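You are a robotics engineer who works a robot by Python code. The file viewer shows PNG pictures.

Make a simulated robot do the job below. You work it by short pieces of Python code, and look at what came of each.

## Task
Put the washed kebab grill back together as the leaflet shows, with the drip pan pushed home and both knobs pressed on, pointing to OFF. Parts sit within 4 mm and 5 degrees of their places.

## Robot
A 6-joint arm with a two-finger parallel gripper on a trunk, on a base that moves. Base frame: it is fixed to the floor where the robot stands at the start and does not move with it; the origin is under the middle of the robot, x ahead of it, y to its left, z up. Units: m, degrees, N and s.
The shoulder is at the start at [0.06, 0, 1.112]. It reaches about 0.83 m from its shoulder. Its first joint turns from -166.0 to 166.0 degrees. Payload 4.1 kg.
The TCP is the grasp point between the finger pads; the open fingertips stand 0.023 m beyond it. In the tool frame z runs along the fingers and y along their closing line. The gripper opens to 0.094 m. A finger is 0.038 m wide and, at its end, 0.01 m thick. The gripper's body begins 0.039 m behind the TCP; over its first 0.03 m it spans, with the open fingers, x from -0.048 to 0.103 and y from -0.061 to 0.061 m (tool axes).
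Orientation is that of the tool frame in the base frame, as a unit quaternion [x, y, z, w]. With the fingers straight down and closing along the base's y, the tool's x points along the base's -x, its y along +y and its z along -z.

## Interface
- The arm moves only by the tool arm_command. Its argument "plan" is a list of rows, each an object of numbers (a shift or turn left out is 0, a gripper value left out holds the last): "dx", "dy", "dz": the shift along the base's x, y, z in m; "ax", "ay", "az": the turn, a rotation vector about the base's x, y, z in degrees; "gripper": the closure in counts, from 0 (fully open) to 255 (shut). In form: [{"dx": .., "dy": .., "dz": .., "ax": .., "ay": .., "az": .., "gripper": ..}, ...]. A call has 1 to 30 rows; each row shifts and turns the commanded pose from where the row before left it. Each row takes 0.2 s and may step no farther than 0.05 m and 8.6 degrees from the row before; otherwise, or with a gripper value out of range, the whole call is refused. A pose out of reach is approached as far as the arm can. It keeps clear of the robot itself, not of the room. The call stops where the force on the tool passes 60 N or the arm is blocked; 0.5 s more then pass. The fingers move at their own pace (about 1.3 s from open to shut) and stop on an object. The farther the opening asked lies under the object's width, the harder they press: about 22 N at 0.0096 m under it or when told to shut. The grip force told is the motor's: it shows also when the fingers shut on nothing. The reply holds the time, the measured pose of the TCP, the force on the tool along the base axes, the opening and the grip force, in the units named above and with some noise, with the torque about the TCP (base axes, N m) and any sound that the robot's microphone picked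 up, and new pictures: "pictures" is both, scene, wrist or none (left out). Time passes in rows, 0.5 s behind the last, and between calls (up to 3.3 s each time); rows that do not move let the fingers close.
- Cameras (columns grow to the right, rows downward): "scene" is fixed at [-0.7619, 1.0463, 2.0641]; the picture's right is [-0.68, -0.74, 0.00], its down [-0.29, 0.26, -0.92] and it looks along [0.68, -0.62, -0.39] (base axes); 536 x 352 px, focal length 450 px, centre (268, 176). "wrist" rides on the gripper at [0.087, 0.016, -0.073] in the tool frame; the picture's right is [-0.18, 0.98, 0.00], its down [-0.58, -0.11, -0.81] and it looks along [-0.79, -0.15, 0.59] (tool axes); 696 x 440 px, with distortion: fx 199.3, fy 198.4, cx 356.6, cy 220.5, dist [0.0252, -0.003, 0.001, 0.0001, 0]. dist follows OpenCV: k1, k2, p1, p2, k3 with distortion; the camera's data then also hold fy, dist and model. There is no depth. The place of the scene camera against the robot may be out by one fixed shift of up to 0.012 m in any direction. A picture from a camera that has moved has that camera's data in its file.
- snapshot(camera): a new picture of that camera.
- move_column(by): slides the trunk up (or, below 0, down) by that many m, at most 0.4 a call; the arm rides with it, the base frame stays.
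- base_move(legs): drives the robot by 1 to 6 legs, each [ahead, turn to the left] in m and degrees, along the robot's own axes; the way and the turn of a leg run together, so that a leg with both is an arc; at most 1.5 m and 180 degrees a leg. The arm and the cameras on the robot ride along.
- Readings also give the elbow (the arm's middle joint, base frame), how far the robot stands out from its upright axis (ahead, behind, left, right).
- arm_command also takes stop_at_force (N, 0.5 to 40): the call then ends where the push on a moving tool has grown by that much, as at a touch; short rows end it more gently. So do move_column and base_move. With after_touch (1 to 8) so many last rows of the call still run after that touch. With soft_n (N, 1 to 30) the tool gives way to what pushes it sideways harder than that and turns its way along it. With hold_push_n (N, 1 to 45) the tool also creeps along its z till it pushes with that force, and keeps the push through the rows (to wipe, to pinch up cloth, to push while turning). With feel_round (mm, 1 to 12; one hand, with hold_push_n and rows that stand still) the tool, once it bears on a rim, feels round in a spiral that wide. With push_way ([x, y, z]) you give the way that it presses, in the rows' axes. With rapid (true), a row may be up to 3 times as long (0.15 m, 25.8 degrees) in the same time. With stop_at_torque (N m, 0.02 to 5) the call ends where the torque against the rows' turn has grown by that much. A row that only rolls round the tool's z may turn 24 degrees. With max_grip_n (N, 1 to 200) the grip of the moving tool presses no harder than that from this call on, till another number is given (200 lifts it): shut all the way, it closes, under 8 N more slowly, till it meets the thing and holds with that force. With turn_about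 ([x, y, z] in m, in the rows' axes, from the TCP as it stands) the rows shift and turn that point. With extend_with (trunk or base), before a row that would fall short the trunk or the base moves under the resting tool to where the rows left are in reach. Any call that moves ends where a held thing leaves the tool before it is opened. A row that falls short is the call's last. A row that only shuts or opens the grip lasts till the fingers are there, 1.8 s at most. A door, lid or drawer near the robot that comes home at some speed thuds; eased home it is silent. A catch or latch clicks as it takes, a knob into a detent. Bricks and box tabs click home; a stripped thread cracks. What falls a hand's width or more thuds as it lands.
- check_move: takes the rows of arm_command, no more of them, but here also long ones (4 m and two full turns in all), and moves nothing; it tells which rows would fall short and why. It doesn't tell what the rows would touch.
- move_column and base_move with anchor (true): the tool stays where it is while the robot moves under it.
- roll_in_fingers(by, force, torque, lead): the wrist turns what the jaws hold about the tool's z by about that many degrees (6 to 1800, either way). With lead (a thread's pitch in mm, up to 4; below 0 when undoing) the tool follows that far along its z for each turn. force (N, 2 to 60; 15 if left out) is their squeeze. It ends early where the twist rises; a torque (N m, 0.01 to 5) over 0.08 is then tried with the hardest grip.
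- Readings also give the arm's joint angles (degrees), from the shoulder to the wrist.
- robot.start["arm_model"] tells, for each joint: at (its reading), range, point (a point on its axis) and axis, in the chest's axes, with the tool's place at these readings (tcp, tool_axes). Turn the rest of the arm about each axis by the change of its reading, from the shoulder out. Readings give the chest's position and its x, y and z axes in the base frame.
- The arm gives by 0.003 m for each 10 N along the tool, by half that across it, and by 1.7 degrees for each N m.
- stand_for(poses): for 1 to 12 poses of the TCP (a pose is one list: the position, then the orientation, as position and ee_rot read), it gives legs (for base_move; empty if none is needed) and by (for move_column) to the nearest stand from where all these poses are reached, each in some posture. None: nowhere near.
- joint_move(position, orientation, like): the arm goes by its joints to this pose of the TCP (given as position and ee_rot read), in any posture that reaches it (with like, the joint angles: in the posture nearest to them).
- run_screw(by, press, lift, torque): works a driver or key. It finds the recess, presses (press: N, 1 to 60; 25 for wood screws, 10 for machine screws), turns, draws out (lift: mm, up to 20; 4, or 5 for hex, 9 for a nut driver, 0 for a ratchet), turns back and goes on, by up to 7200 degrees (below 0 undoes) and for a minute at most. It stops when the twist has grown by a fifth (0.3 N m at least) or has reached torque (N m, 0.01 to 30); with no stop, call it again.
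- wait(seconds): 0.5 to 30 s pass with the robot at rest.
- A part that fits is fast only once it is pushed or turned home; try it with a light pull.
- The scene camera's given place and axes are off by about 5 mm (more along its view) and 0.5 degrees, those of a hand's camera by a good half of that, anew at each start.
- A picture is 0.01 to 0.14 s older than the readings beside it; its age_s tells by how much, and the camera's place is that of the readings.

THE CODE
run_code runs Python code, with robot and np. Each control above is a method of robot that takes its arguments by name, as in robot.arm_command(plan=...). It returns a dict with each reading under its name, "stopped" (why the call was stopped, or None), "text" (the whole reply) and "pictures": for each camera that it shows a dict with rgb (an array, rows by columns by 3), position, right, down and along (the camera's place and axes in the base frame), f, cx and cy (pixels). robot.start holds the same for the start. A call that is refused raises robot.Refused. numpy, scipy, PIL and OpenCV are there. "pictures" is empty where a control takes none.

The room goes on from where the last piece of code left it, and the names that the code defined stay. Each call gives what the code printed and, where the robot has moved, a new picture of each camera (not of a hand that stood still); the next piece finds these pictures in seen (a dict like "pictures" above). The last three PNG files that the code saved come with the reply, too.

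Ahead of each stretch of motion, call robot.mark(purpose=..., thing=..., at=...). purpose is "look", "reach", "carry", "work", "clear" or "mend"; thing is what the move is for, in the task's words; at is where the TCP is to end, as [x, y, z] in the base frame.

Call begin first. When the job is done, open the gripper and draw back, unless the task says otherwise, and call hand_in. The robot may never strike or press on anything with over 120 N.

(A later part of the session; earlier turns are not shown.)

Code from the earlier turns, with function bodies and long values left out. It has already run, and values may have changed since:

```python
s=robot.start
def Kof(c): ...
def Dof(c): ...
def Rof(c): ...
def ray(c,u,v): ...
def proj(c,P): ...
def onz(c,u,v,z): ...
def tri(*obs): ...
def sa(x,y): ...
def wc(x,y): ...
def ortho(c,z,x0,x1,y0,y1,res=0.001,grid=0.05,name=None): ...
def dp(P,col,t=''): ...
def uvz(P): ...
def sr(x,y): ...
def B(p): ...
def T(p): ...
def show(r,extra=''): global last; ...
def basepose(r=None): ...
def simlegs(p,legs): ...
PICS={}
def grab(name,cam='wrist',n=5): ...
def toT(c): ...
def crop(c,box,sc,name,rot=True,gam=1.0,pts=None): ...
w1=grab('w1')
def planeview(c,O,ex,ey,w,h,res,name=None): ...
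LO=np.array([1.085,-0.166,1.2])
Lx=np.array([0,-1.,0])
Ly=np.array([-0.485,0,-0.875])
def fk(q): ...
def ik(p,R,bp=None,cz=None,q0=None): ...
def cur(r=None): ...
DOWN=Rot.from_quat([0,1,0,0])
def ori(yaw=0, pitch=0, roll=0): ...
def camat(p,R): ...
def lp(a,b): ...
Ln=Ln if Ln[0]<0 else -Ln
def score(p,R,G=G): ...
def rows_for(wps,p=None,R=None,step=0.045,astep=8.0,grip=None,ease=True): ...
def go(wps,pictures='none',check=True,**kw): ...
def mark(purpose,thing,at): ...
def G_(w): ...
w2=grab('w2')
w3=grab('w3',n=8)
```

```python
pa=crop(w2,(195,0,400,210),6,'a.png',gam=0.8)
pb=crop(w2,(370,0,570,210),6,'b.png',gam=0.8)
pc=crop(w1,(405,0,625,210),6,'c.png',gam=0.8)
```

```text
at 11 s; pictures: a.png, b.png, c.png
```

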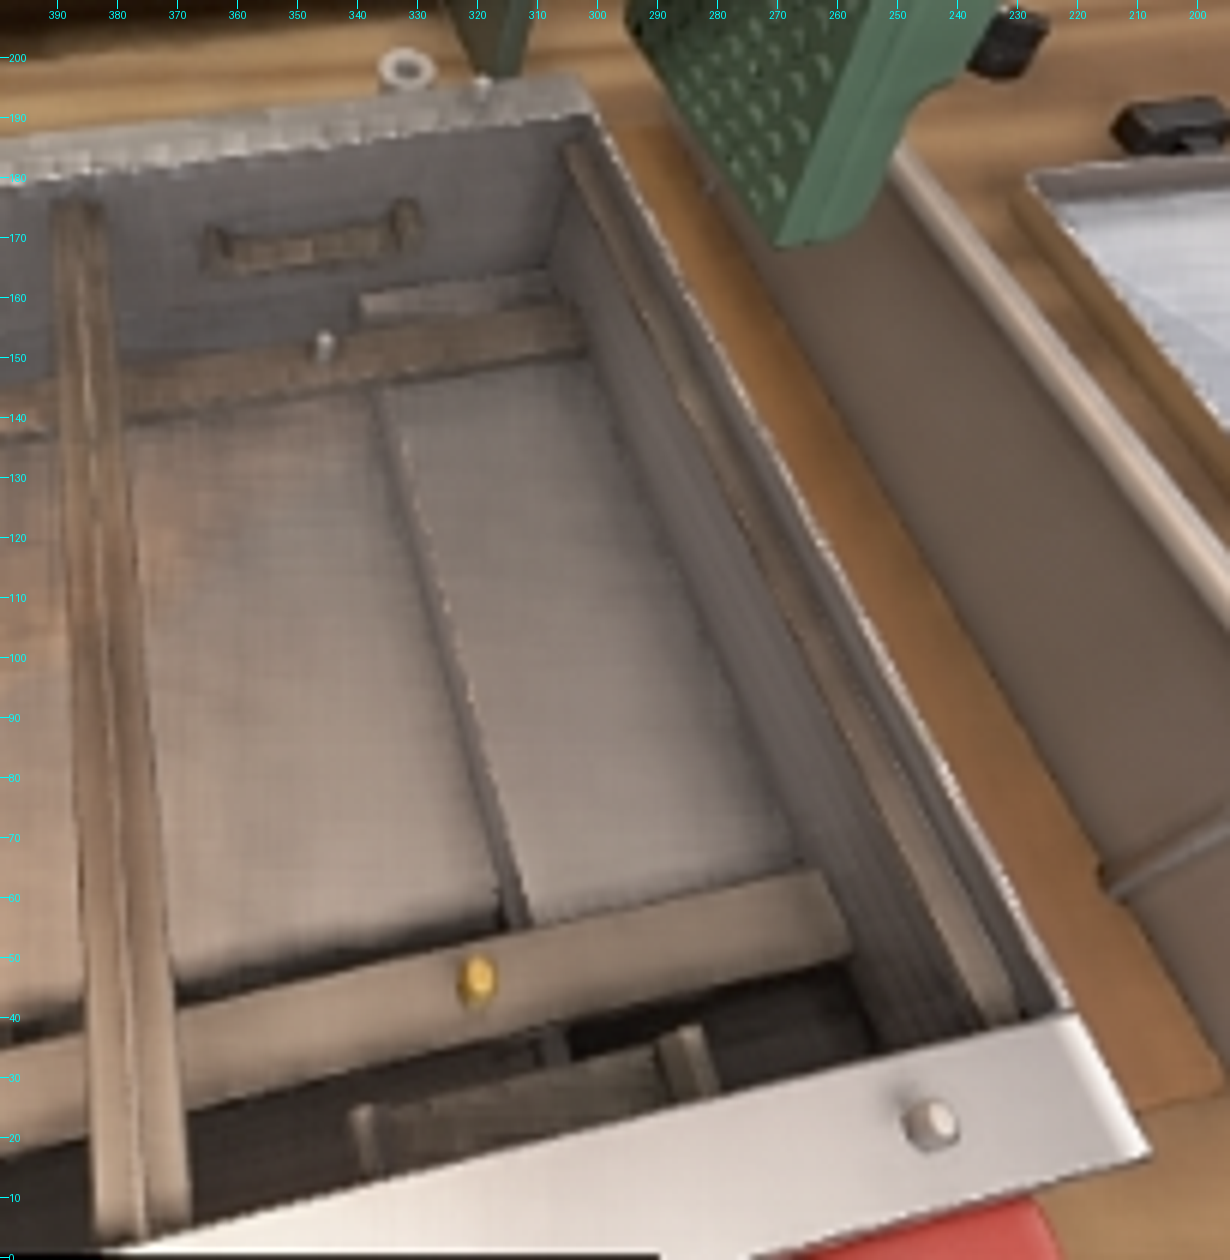

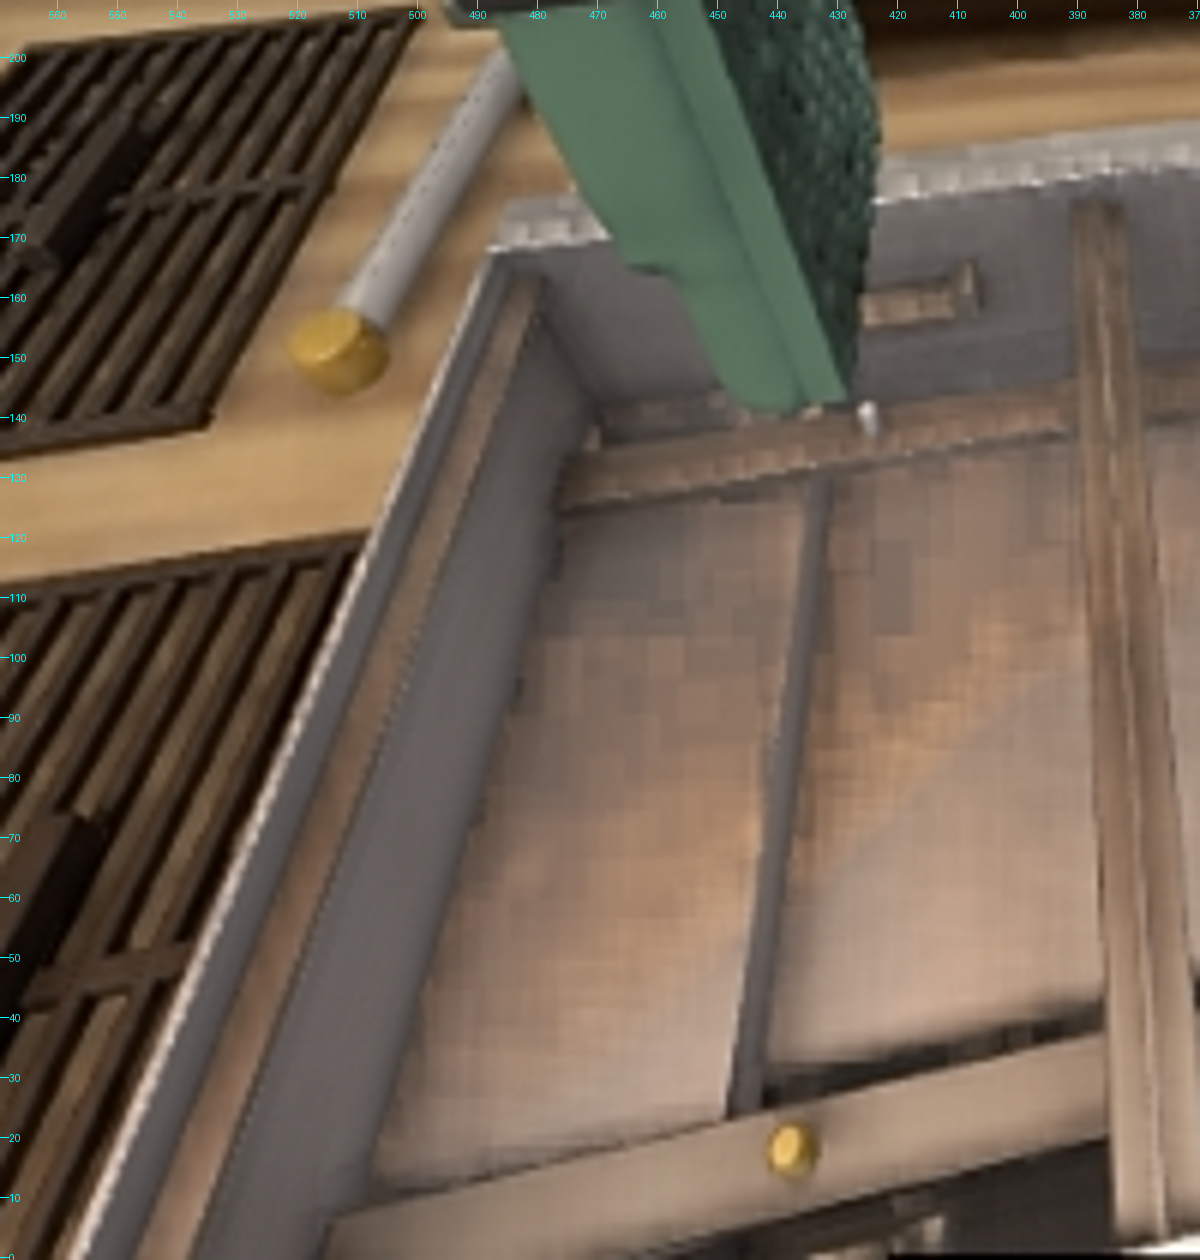

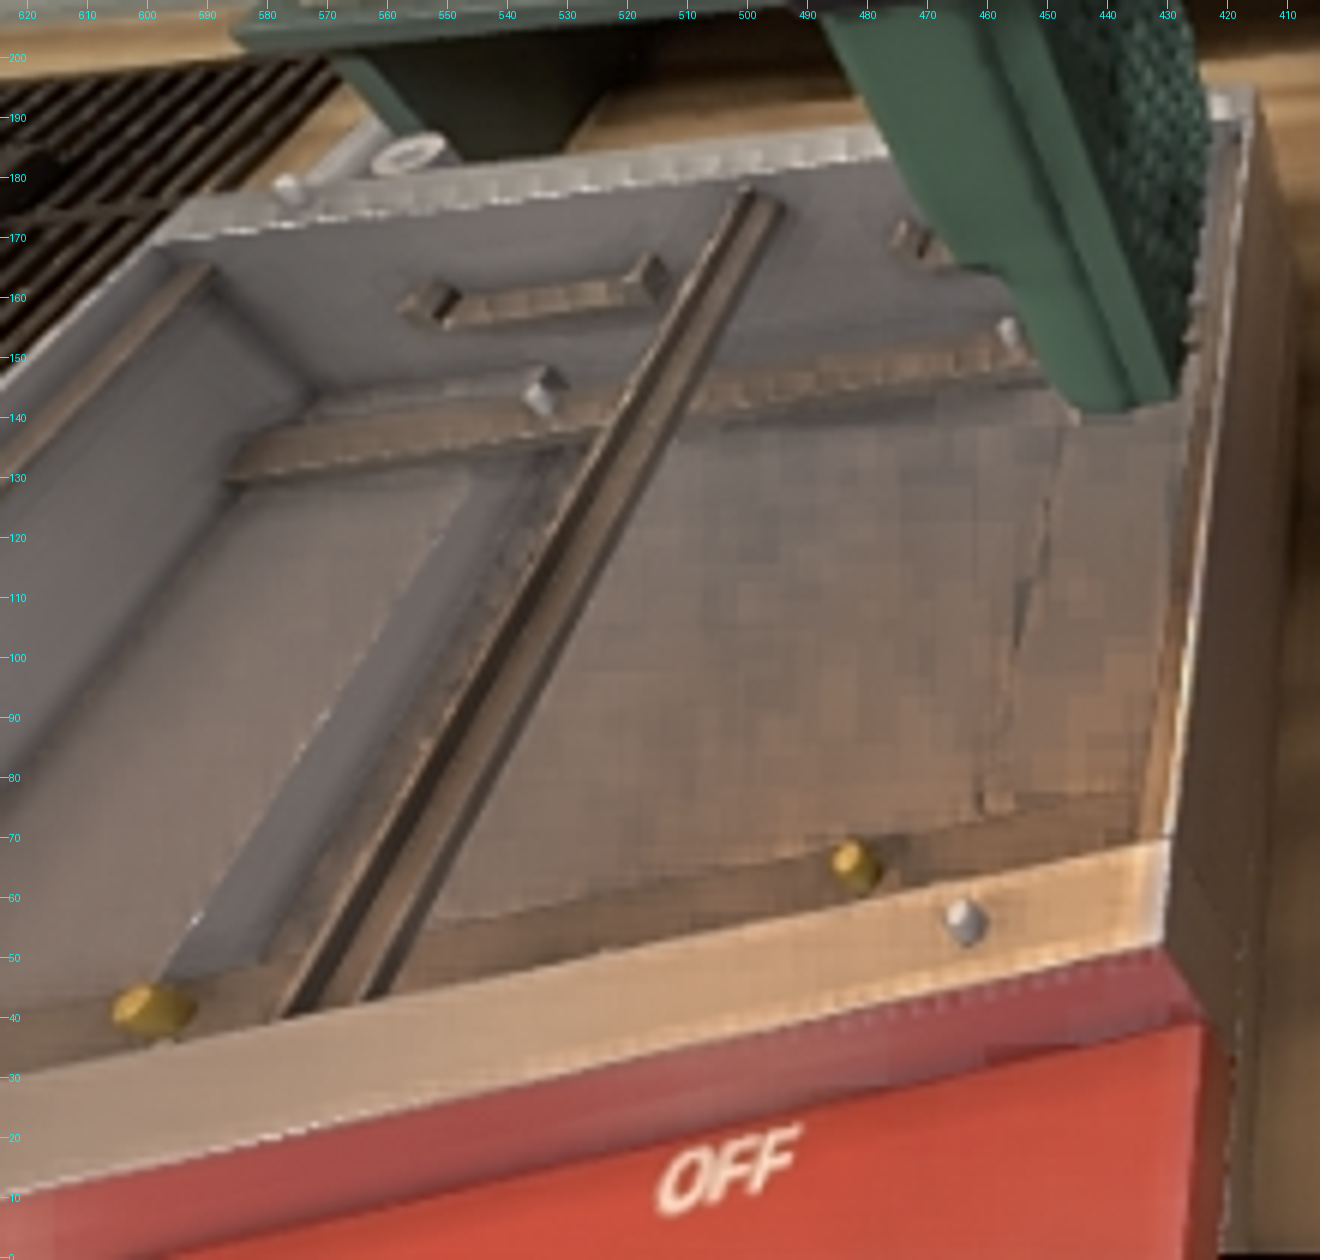

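```python
w0=PICS['w0']
def mkpx(c,box,sc):
    x0,y0,x1,y1=box; W=int((x1-x0)*sc);H=int((y1-y0)*sc)
    return lambda x,y:(c,x0+(W-x)/sc-.5,y0+(H-y)/sc-.5)
p0b=mkpx(w0,(290,110,500,250),7); p1a=mkpx(w1,(150,0,440,250),4); p2w=mkpx(w2,(100,0,640,260),2.8)
OBS={
'rimFR':[pa(1152,1155),pc(1163,945),p0b(1112,186)],
'rimFRin':[pa(1072,1010),pc(1170,838)],
'rimBR':[pa(578,75),pc(1255,88)],
'rimBL':[pb(506,203),pc(192,197)],
'rimBLin':[pb(488,250),pc(152,243)],
'pinFRtop':[pa(935,1120),pc(961,912),p0b(1016,178)],
'jetRtop':[pa(479,972),pc(850,855)],
'jetLtop':[pb(787,1143),pc(136,1003)],
'bpinRtop':[pa(325,338),pc(1008,323),p0b(733,113)],
'bpinLtop':[pb(866,408),pc(536,386)],
'barBL':[pb(557,514),pc(224,484)],
'rimpinBR':[pa(483,82)],
'midribB':[pa(78,200),pc(746,188)],
'redBR':[pa(1035,1197),pc(1203,1020),p0b(1105,286)],
'panFarL':[p1a(459,280),pa(1027,175)],
'panHandle':[p1a(570,243),p2w(1220,192)],
'guardTopNear':[p1a(316,735),p2w(1412,630),p0b(1297,130)],
'guardBotNear':[p1a(303,826),p2w(1264,671),p0b(1264,316)],
}
for k,o in OBS.items():
    if len(o)>1: print(k,*tri(*o))
zt=0.795
for n,xy in dict(slotRb=(1022,562),slotLb=(490,770),bodyFR=(1175,505),bodyFL=(252,875)).items(): print(n,onz(*p0b(*xy),zt))
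pa=crop(w1,(160,20,340,200),7,'a.png',gam=0.8)
pb=crop(w2,(0,0,240,210),6,'b.png',gam=0.8)
```

```text
rimFR [ 0.5471 -0.5522  0.9288] [[-0.1, 0.1], [-0.1, -0.2], [0.1, 0.0]]
rimFRin [ 0.5665 -0.5514  0.9294] [[-0.0, -0.1], [-0.0, 0.1]]
rimBR [ 0.8176 -0.5545  0.9283] [[0.0, -0.6], [-0.1, 0.6]]
rimBL [ 0.8255 -0.193   0.9271] [[-0.0, 0.1], [0.1, -0.1]]
rimBLin [ 0.8084 -0.1918  0.9247] [[0.1, -0.4], [-0.2, 0.3]]
pinFRtop [ 0.5572 -0.5126  0.9389] [[-0.6, 0.2], [-0.2, -0.5], [0.4, 0.0]]
jetRtop [ 0.6005 -0.4525  0.8657] [[-0.0, 0.1], [0.0, -0.1]]
jetLtop [ 0.6018 -0.2917  0.8647] [[0.0, -0.1], [-0.0, 0.0]]
bpinRtop [ 0.7695 -0.4553  0.8647] [[-0.5, -0.1], [-0.1, 0.0], [0.3, 0.0]]
bpinLtop [ 0.7738 -0.2933  0.8625] [[-0.0, 0.1], [0.0, -0.1]]
barBL [ 0.7621 -0.1983  0.8495] [[0.0, -0.1], [-0.0, 0.1]]
midribB [ 0.7992 -0.3756  0.9227] [[-0.1, 0.5], [0.1, -0.5]]
redBR [ 0.5459 -0.5512  0.8776] [[0.4, -0.0], [-0.2, -0.3], [0.0, 0.1]]
panFarL [ 0.8266 -0.792   0.8168] [[0.0, -0.1], [-0.0, 0.1]]
panHandle [ 0.8507 -0.8885  0.8146] [[-0.0, 0.1], [0.0, -0.1]]
guardTopNear [ 0.5454 -0.6429  0.9301] [[0.1, 0.4], [-0.6, -0.3], [0.1, -0.1]]
guardBotNear [ 0.5448 -0.6375  0.828 ] [[-0.7, -0.5], [-0.4, -0.3], [0.5, 0.1]]
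slotRb [ 0.4892 -0.483   0.795 ]
slotLb [ 0.4917 -0.2691  0.795 ]
bodyFR [ 0.4871 -0.5566  0.795 ]
bodyFL [ 0.4883 -0.1914  0.795 ]
at 11 s; pictures: a.png, b.png
```

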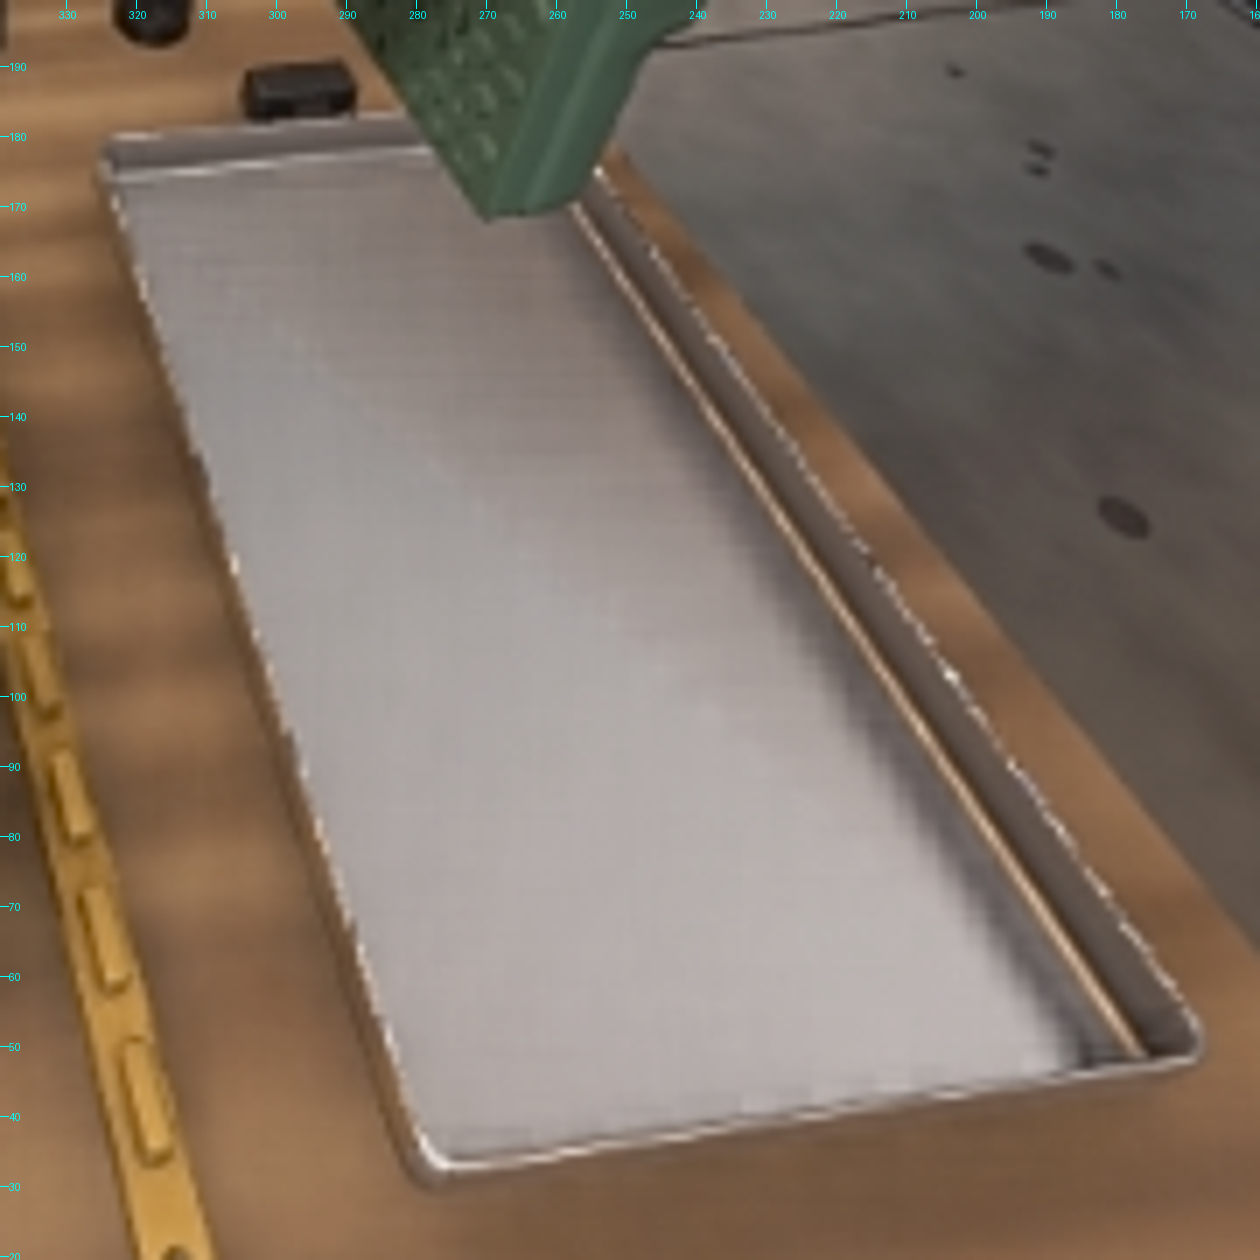

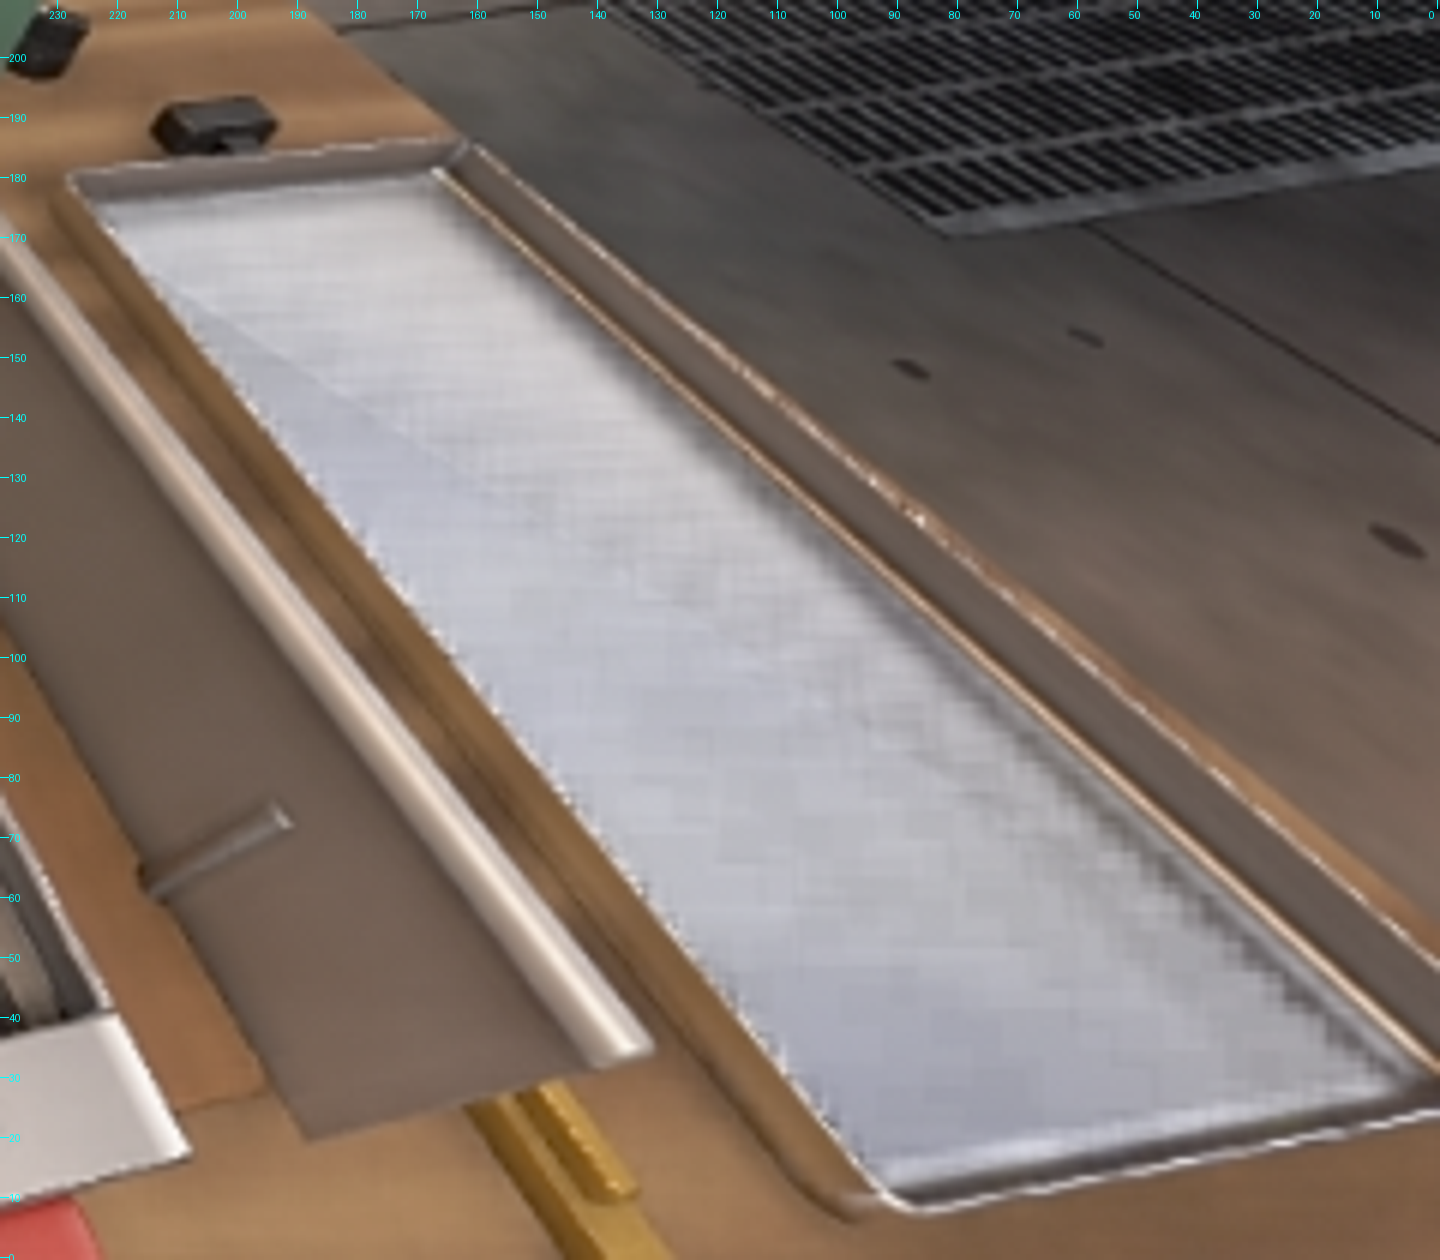

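```python
print('panNearL',tri(pa(432,1166),pb(905,1213)))
print('handle TL back',tri(pa(250,68),pb(163,104)),'TR back',tri(pa(343,62),pb(255,97)))
print('handle front TL',tri(pa(257,91),pb(182,126)),'front TR',tri(pa(352,85),pb(276,120)))
print('handle front BL',tri(pa(255,121),pb(178,156)))
ortho(w1,0.817,0.42,1.15,-1.05,-0.55,res=0.0006,grid=0.05,name='a.png')
ortho(w2,0.817,0.42,1.0,-1.05,-0.55,res=0.0006,grid=0.05,name='b.png');
```

```text
panNearL (array([ 0.5114, -0.7706,  0.8208]), [[-0.0, -0.4], [0.2, 0.4]])
handle TL back (array([ 0.8608, -0.871 ,  0.812 ]), [[-0.0, 0.1], [0.0, -0.1]]) TR back (array([ 0.8526, -0.9099,  0.818 ]), [[-0.0, 0.2], [0.0, -0.3]])
handle front TL (array([ 0.8459, -0.868 ,  0.8133]), [[-0.0, 0.1], [0.0, -0.1]]) front TR (array([ 0.8377, -0.9069,  0.819 ]), [[-0.0, 0.2], [0.0, -0.2]])
handle front BL (array([ 0.8385, -0.8659,  0.8017]), [[0.0, -0.1], [-0.0, 0.1]])
at 11 s; pictures: a.png, b.png
```

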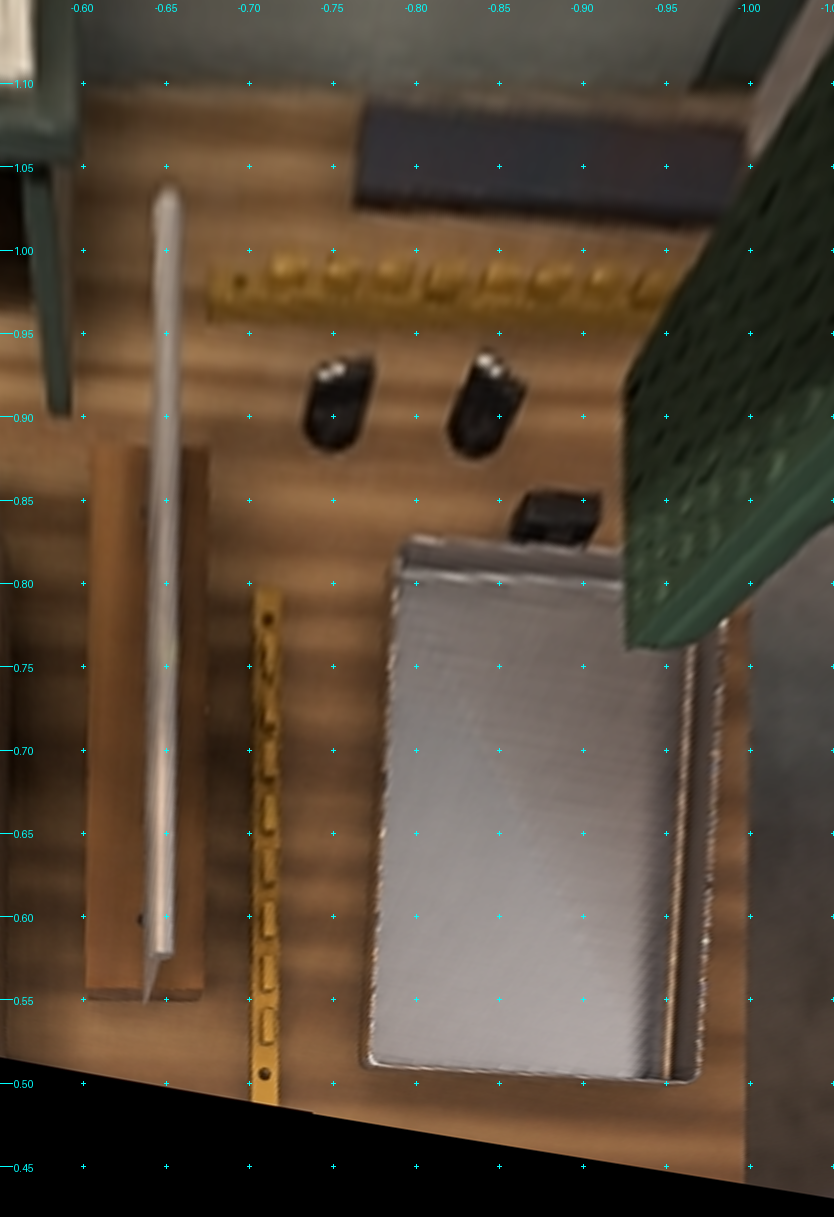

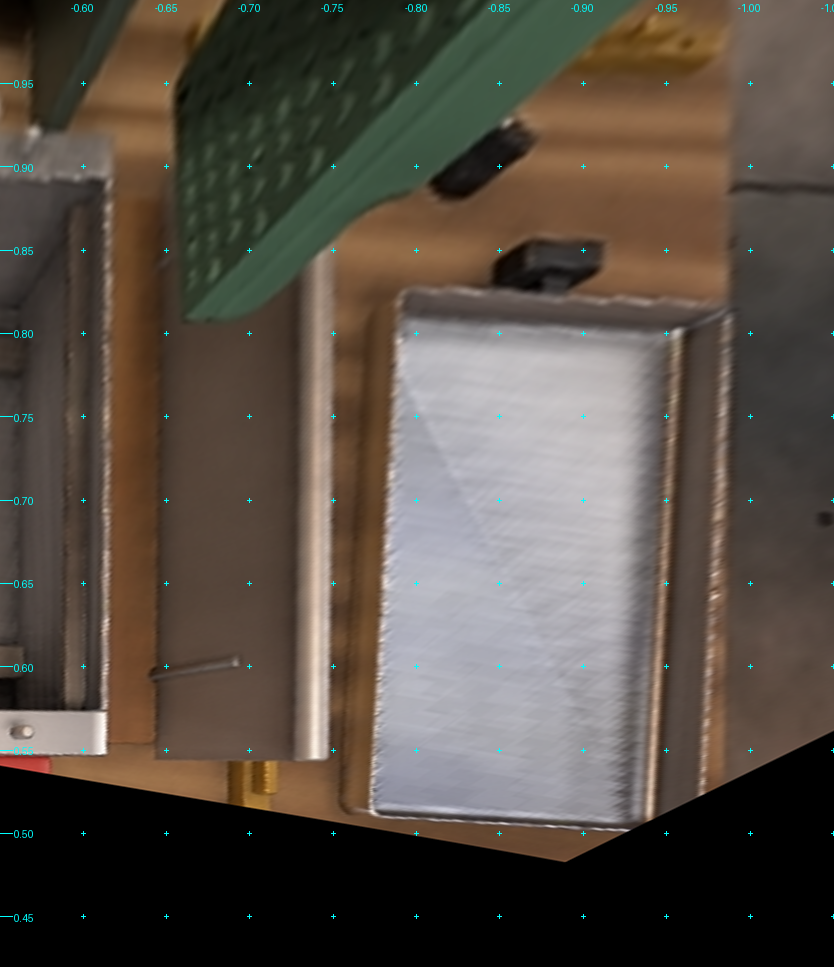

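```python
def path(keys,step=0.045,astep=8.0,g=None):
    """keys: list of [u,v,z,yaw,pitch,roll]; smooth spline through them, resampled into waypoints"""
    from scipy.interpolate import PchipInterpolator
    K=np.array(keys,float)
    d=np.maximum(np.linalg.norm(np.diff(K[:,:3],axis=0),axis=1)/step,np.linalg.norm(np.diff(K[:,3:],axis=0),axis=1)/astep)
    t=np.r_[0,np.cumsum(np.maximum(d,1e-3))]; f=PchipInterpolator(t,K)
    tt=np.linspace(0,t[-1],400); Q=f(tt); Rs=[ori(*q[3:]) for q in Q]
    ds=np.array([max(np.linalg.norm(Q[i+1,:3]-Q[i,:3])/step,np.degrees((Rs[i+1]*Rs[i].inv()).magnitude())/astep) for i in range(399)])
    S=np.r_[0,np.cumsum(ds)]; n=int(np.ceil(S[-1]*1.01))
    Q=f(np.interp(np.linspace(0,S[-1],n+1)[1:],S,tt))
    o=dict(step=0.0499,astep=8.59)
    if g is not None: o['g']=g
    return [(q[:3],ori(*q[3:]),o) for q in Q]
def ypr(R,near=0):
    a=(R*DOWN.inv()).as_euler('ZYX',degrees=True); y=a[0]+360*np.round((near-a[0])/360); return [y,-a[1],a[2]]
def here(near=0):
    p,R=cur(); return list(p)+ypr(R,near)
print(here())
tgt=[0.70,-0.783,0.94,-183.3,0,0]
print(ik(tgt[:3],ori(*tgt[3:]),q0=[45,30,0,90,0,60,130]), ik([0.7,-0.783,0.82],ori(*tgt[3:]),q0=[45,30,0,90,0,60,130]))
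wp=path([here(),[0.74,-0.66,1.13,-95,8,0],[0.70,-0.78,1.02,-165,0,0],tgt],g=G_(0.04))
print(len(wp))
mark('reach','drip pan',[0.70,-0.783,0.825])
go(wp)
w4=grab('w4')
```

```text
[np.float64(0.8443266740056414), np.float64(-0.41968589154577435), np.float64(1.2218000000000002), np.float64(-4.803366831724174), np.float64(27.637569867007798), np.float64(-2.7623123680931427)]
(array([ 44.1,  55. ,   0. ,  66.3,   0. ,  58.7, 139.8]), 0.0) (array([ 44.1,  69.1,   0. ,  61.7,  -0. ,  49.2, 139.8]), 0.0)
23
t 16.1 uvz [ 0.7008 -0.7833  0.9375] zax [-0.006  0.003 -1.   ] xax [ 0.998 -0.065 -0.006] F [ 0.   0.1 -0.3] M [ 0.01 -0.01  0.  ] open 0.0403 gf 0.1 q [44.0, 55.8, 0.0, 65.3, -0.2, 59.2, 140.4] stop None 
   joints allow a turn about the tool's z of [30.0, -310.0]
   >> ["joints allow a turn about the tool's z of: [30.0, -310.0]"]
at 16 s; pictures: scene, wrist
```

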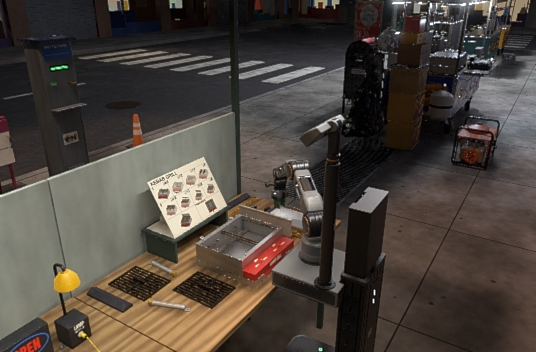

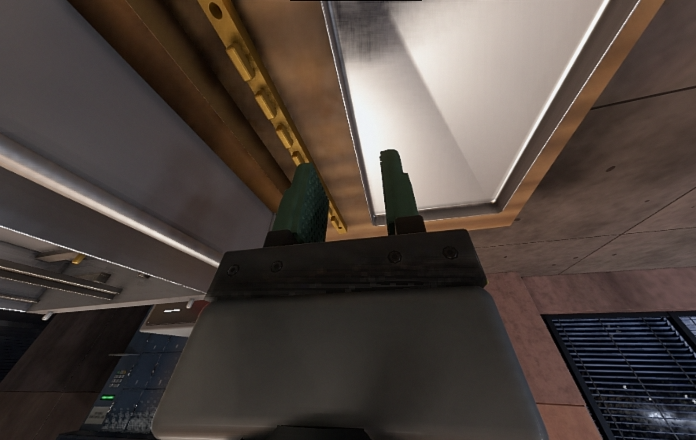

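```python
ortho(w4,0.819,0.45,0.80,-1.02,-0.62,res=0.0004,grid=0.02,name='a.png')
pb=crop(w4,(190,0,420,250),5,'b.png',gam=0.8)
pc=crop(w1,(290,0,370,180),7,'c.png',gam=0.8)
```

```text
at 16 s; pictures: a.png, b.png, c.png
```

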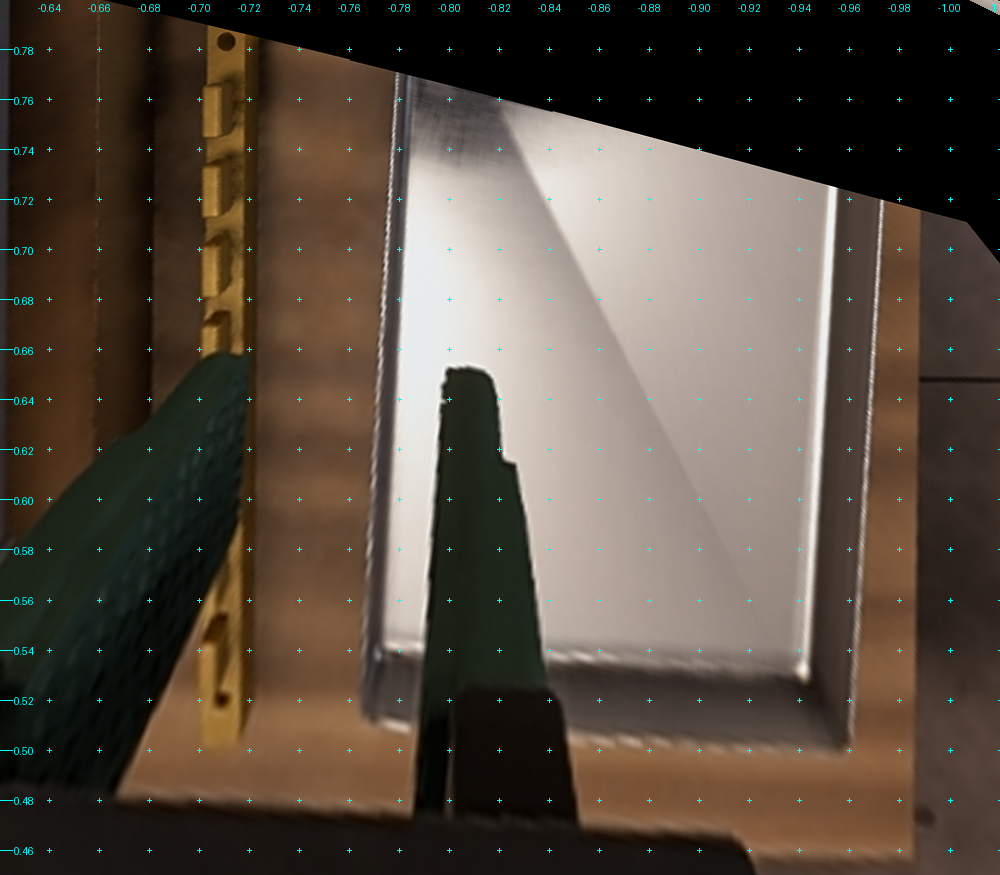

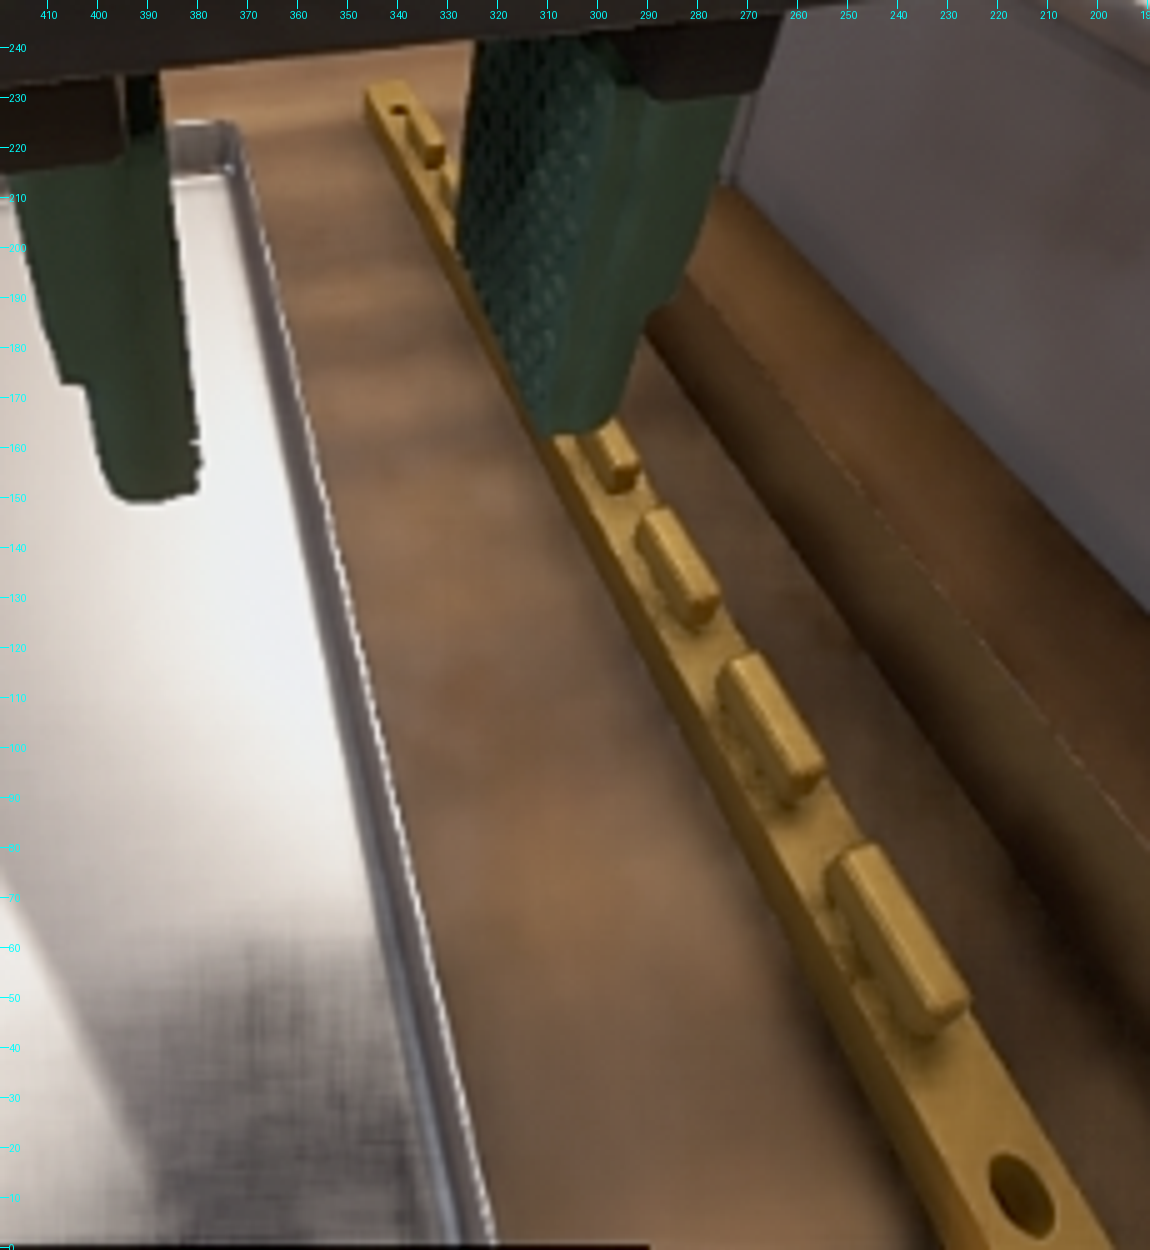

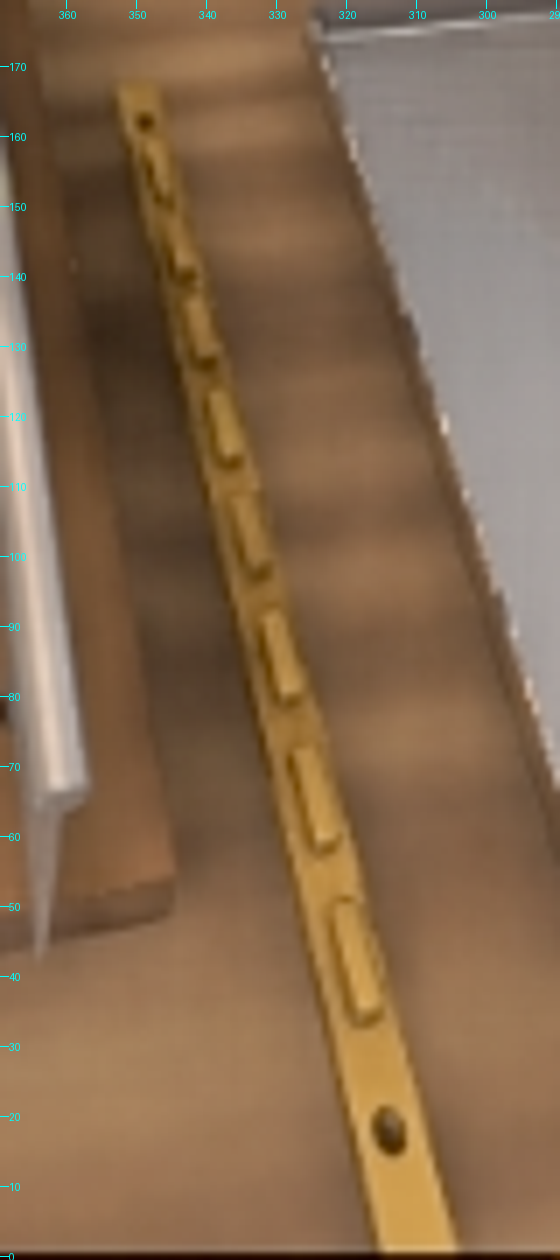

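```python
OBS['strip1holeFar']=[pc(145,121),pb(1022,1196)]
OBS['strip1holeNear']=[pc(389,1131),pb(399,110)]
OBS['strip1farL']=[pc(119,86)]
p1p=mkpx(w1,(160,20,340,200),7); p2p=mkpx(w2,(0,0,240,210),6)
OBS['panNearL']=[p1p(428,1164),p2p(903,1213),pb(236,124)]
sn=[robot.snapshot(camera='wrist')['pictures']['wrist'] for i in range(6)]
print(np.std([x['position'] for x in sn],0),np.std([x['along'] for x in sn],0))
pa=crop(w4,(440,150,560,260),9,'a.png',gam=0.8)
pb2=crop(w4,(270,130,430,260),8,'b.png',gam=0.5)
pc2=crop(w2,(230,130,470,260),6,'c.png',gam=0.6)
```

```text
[0. 0. 0.] [0. 0. 0.]
at 16 s; pictures: a.png, b.png, c.png
```

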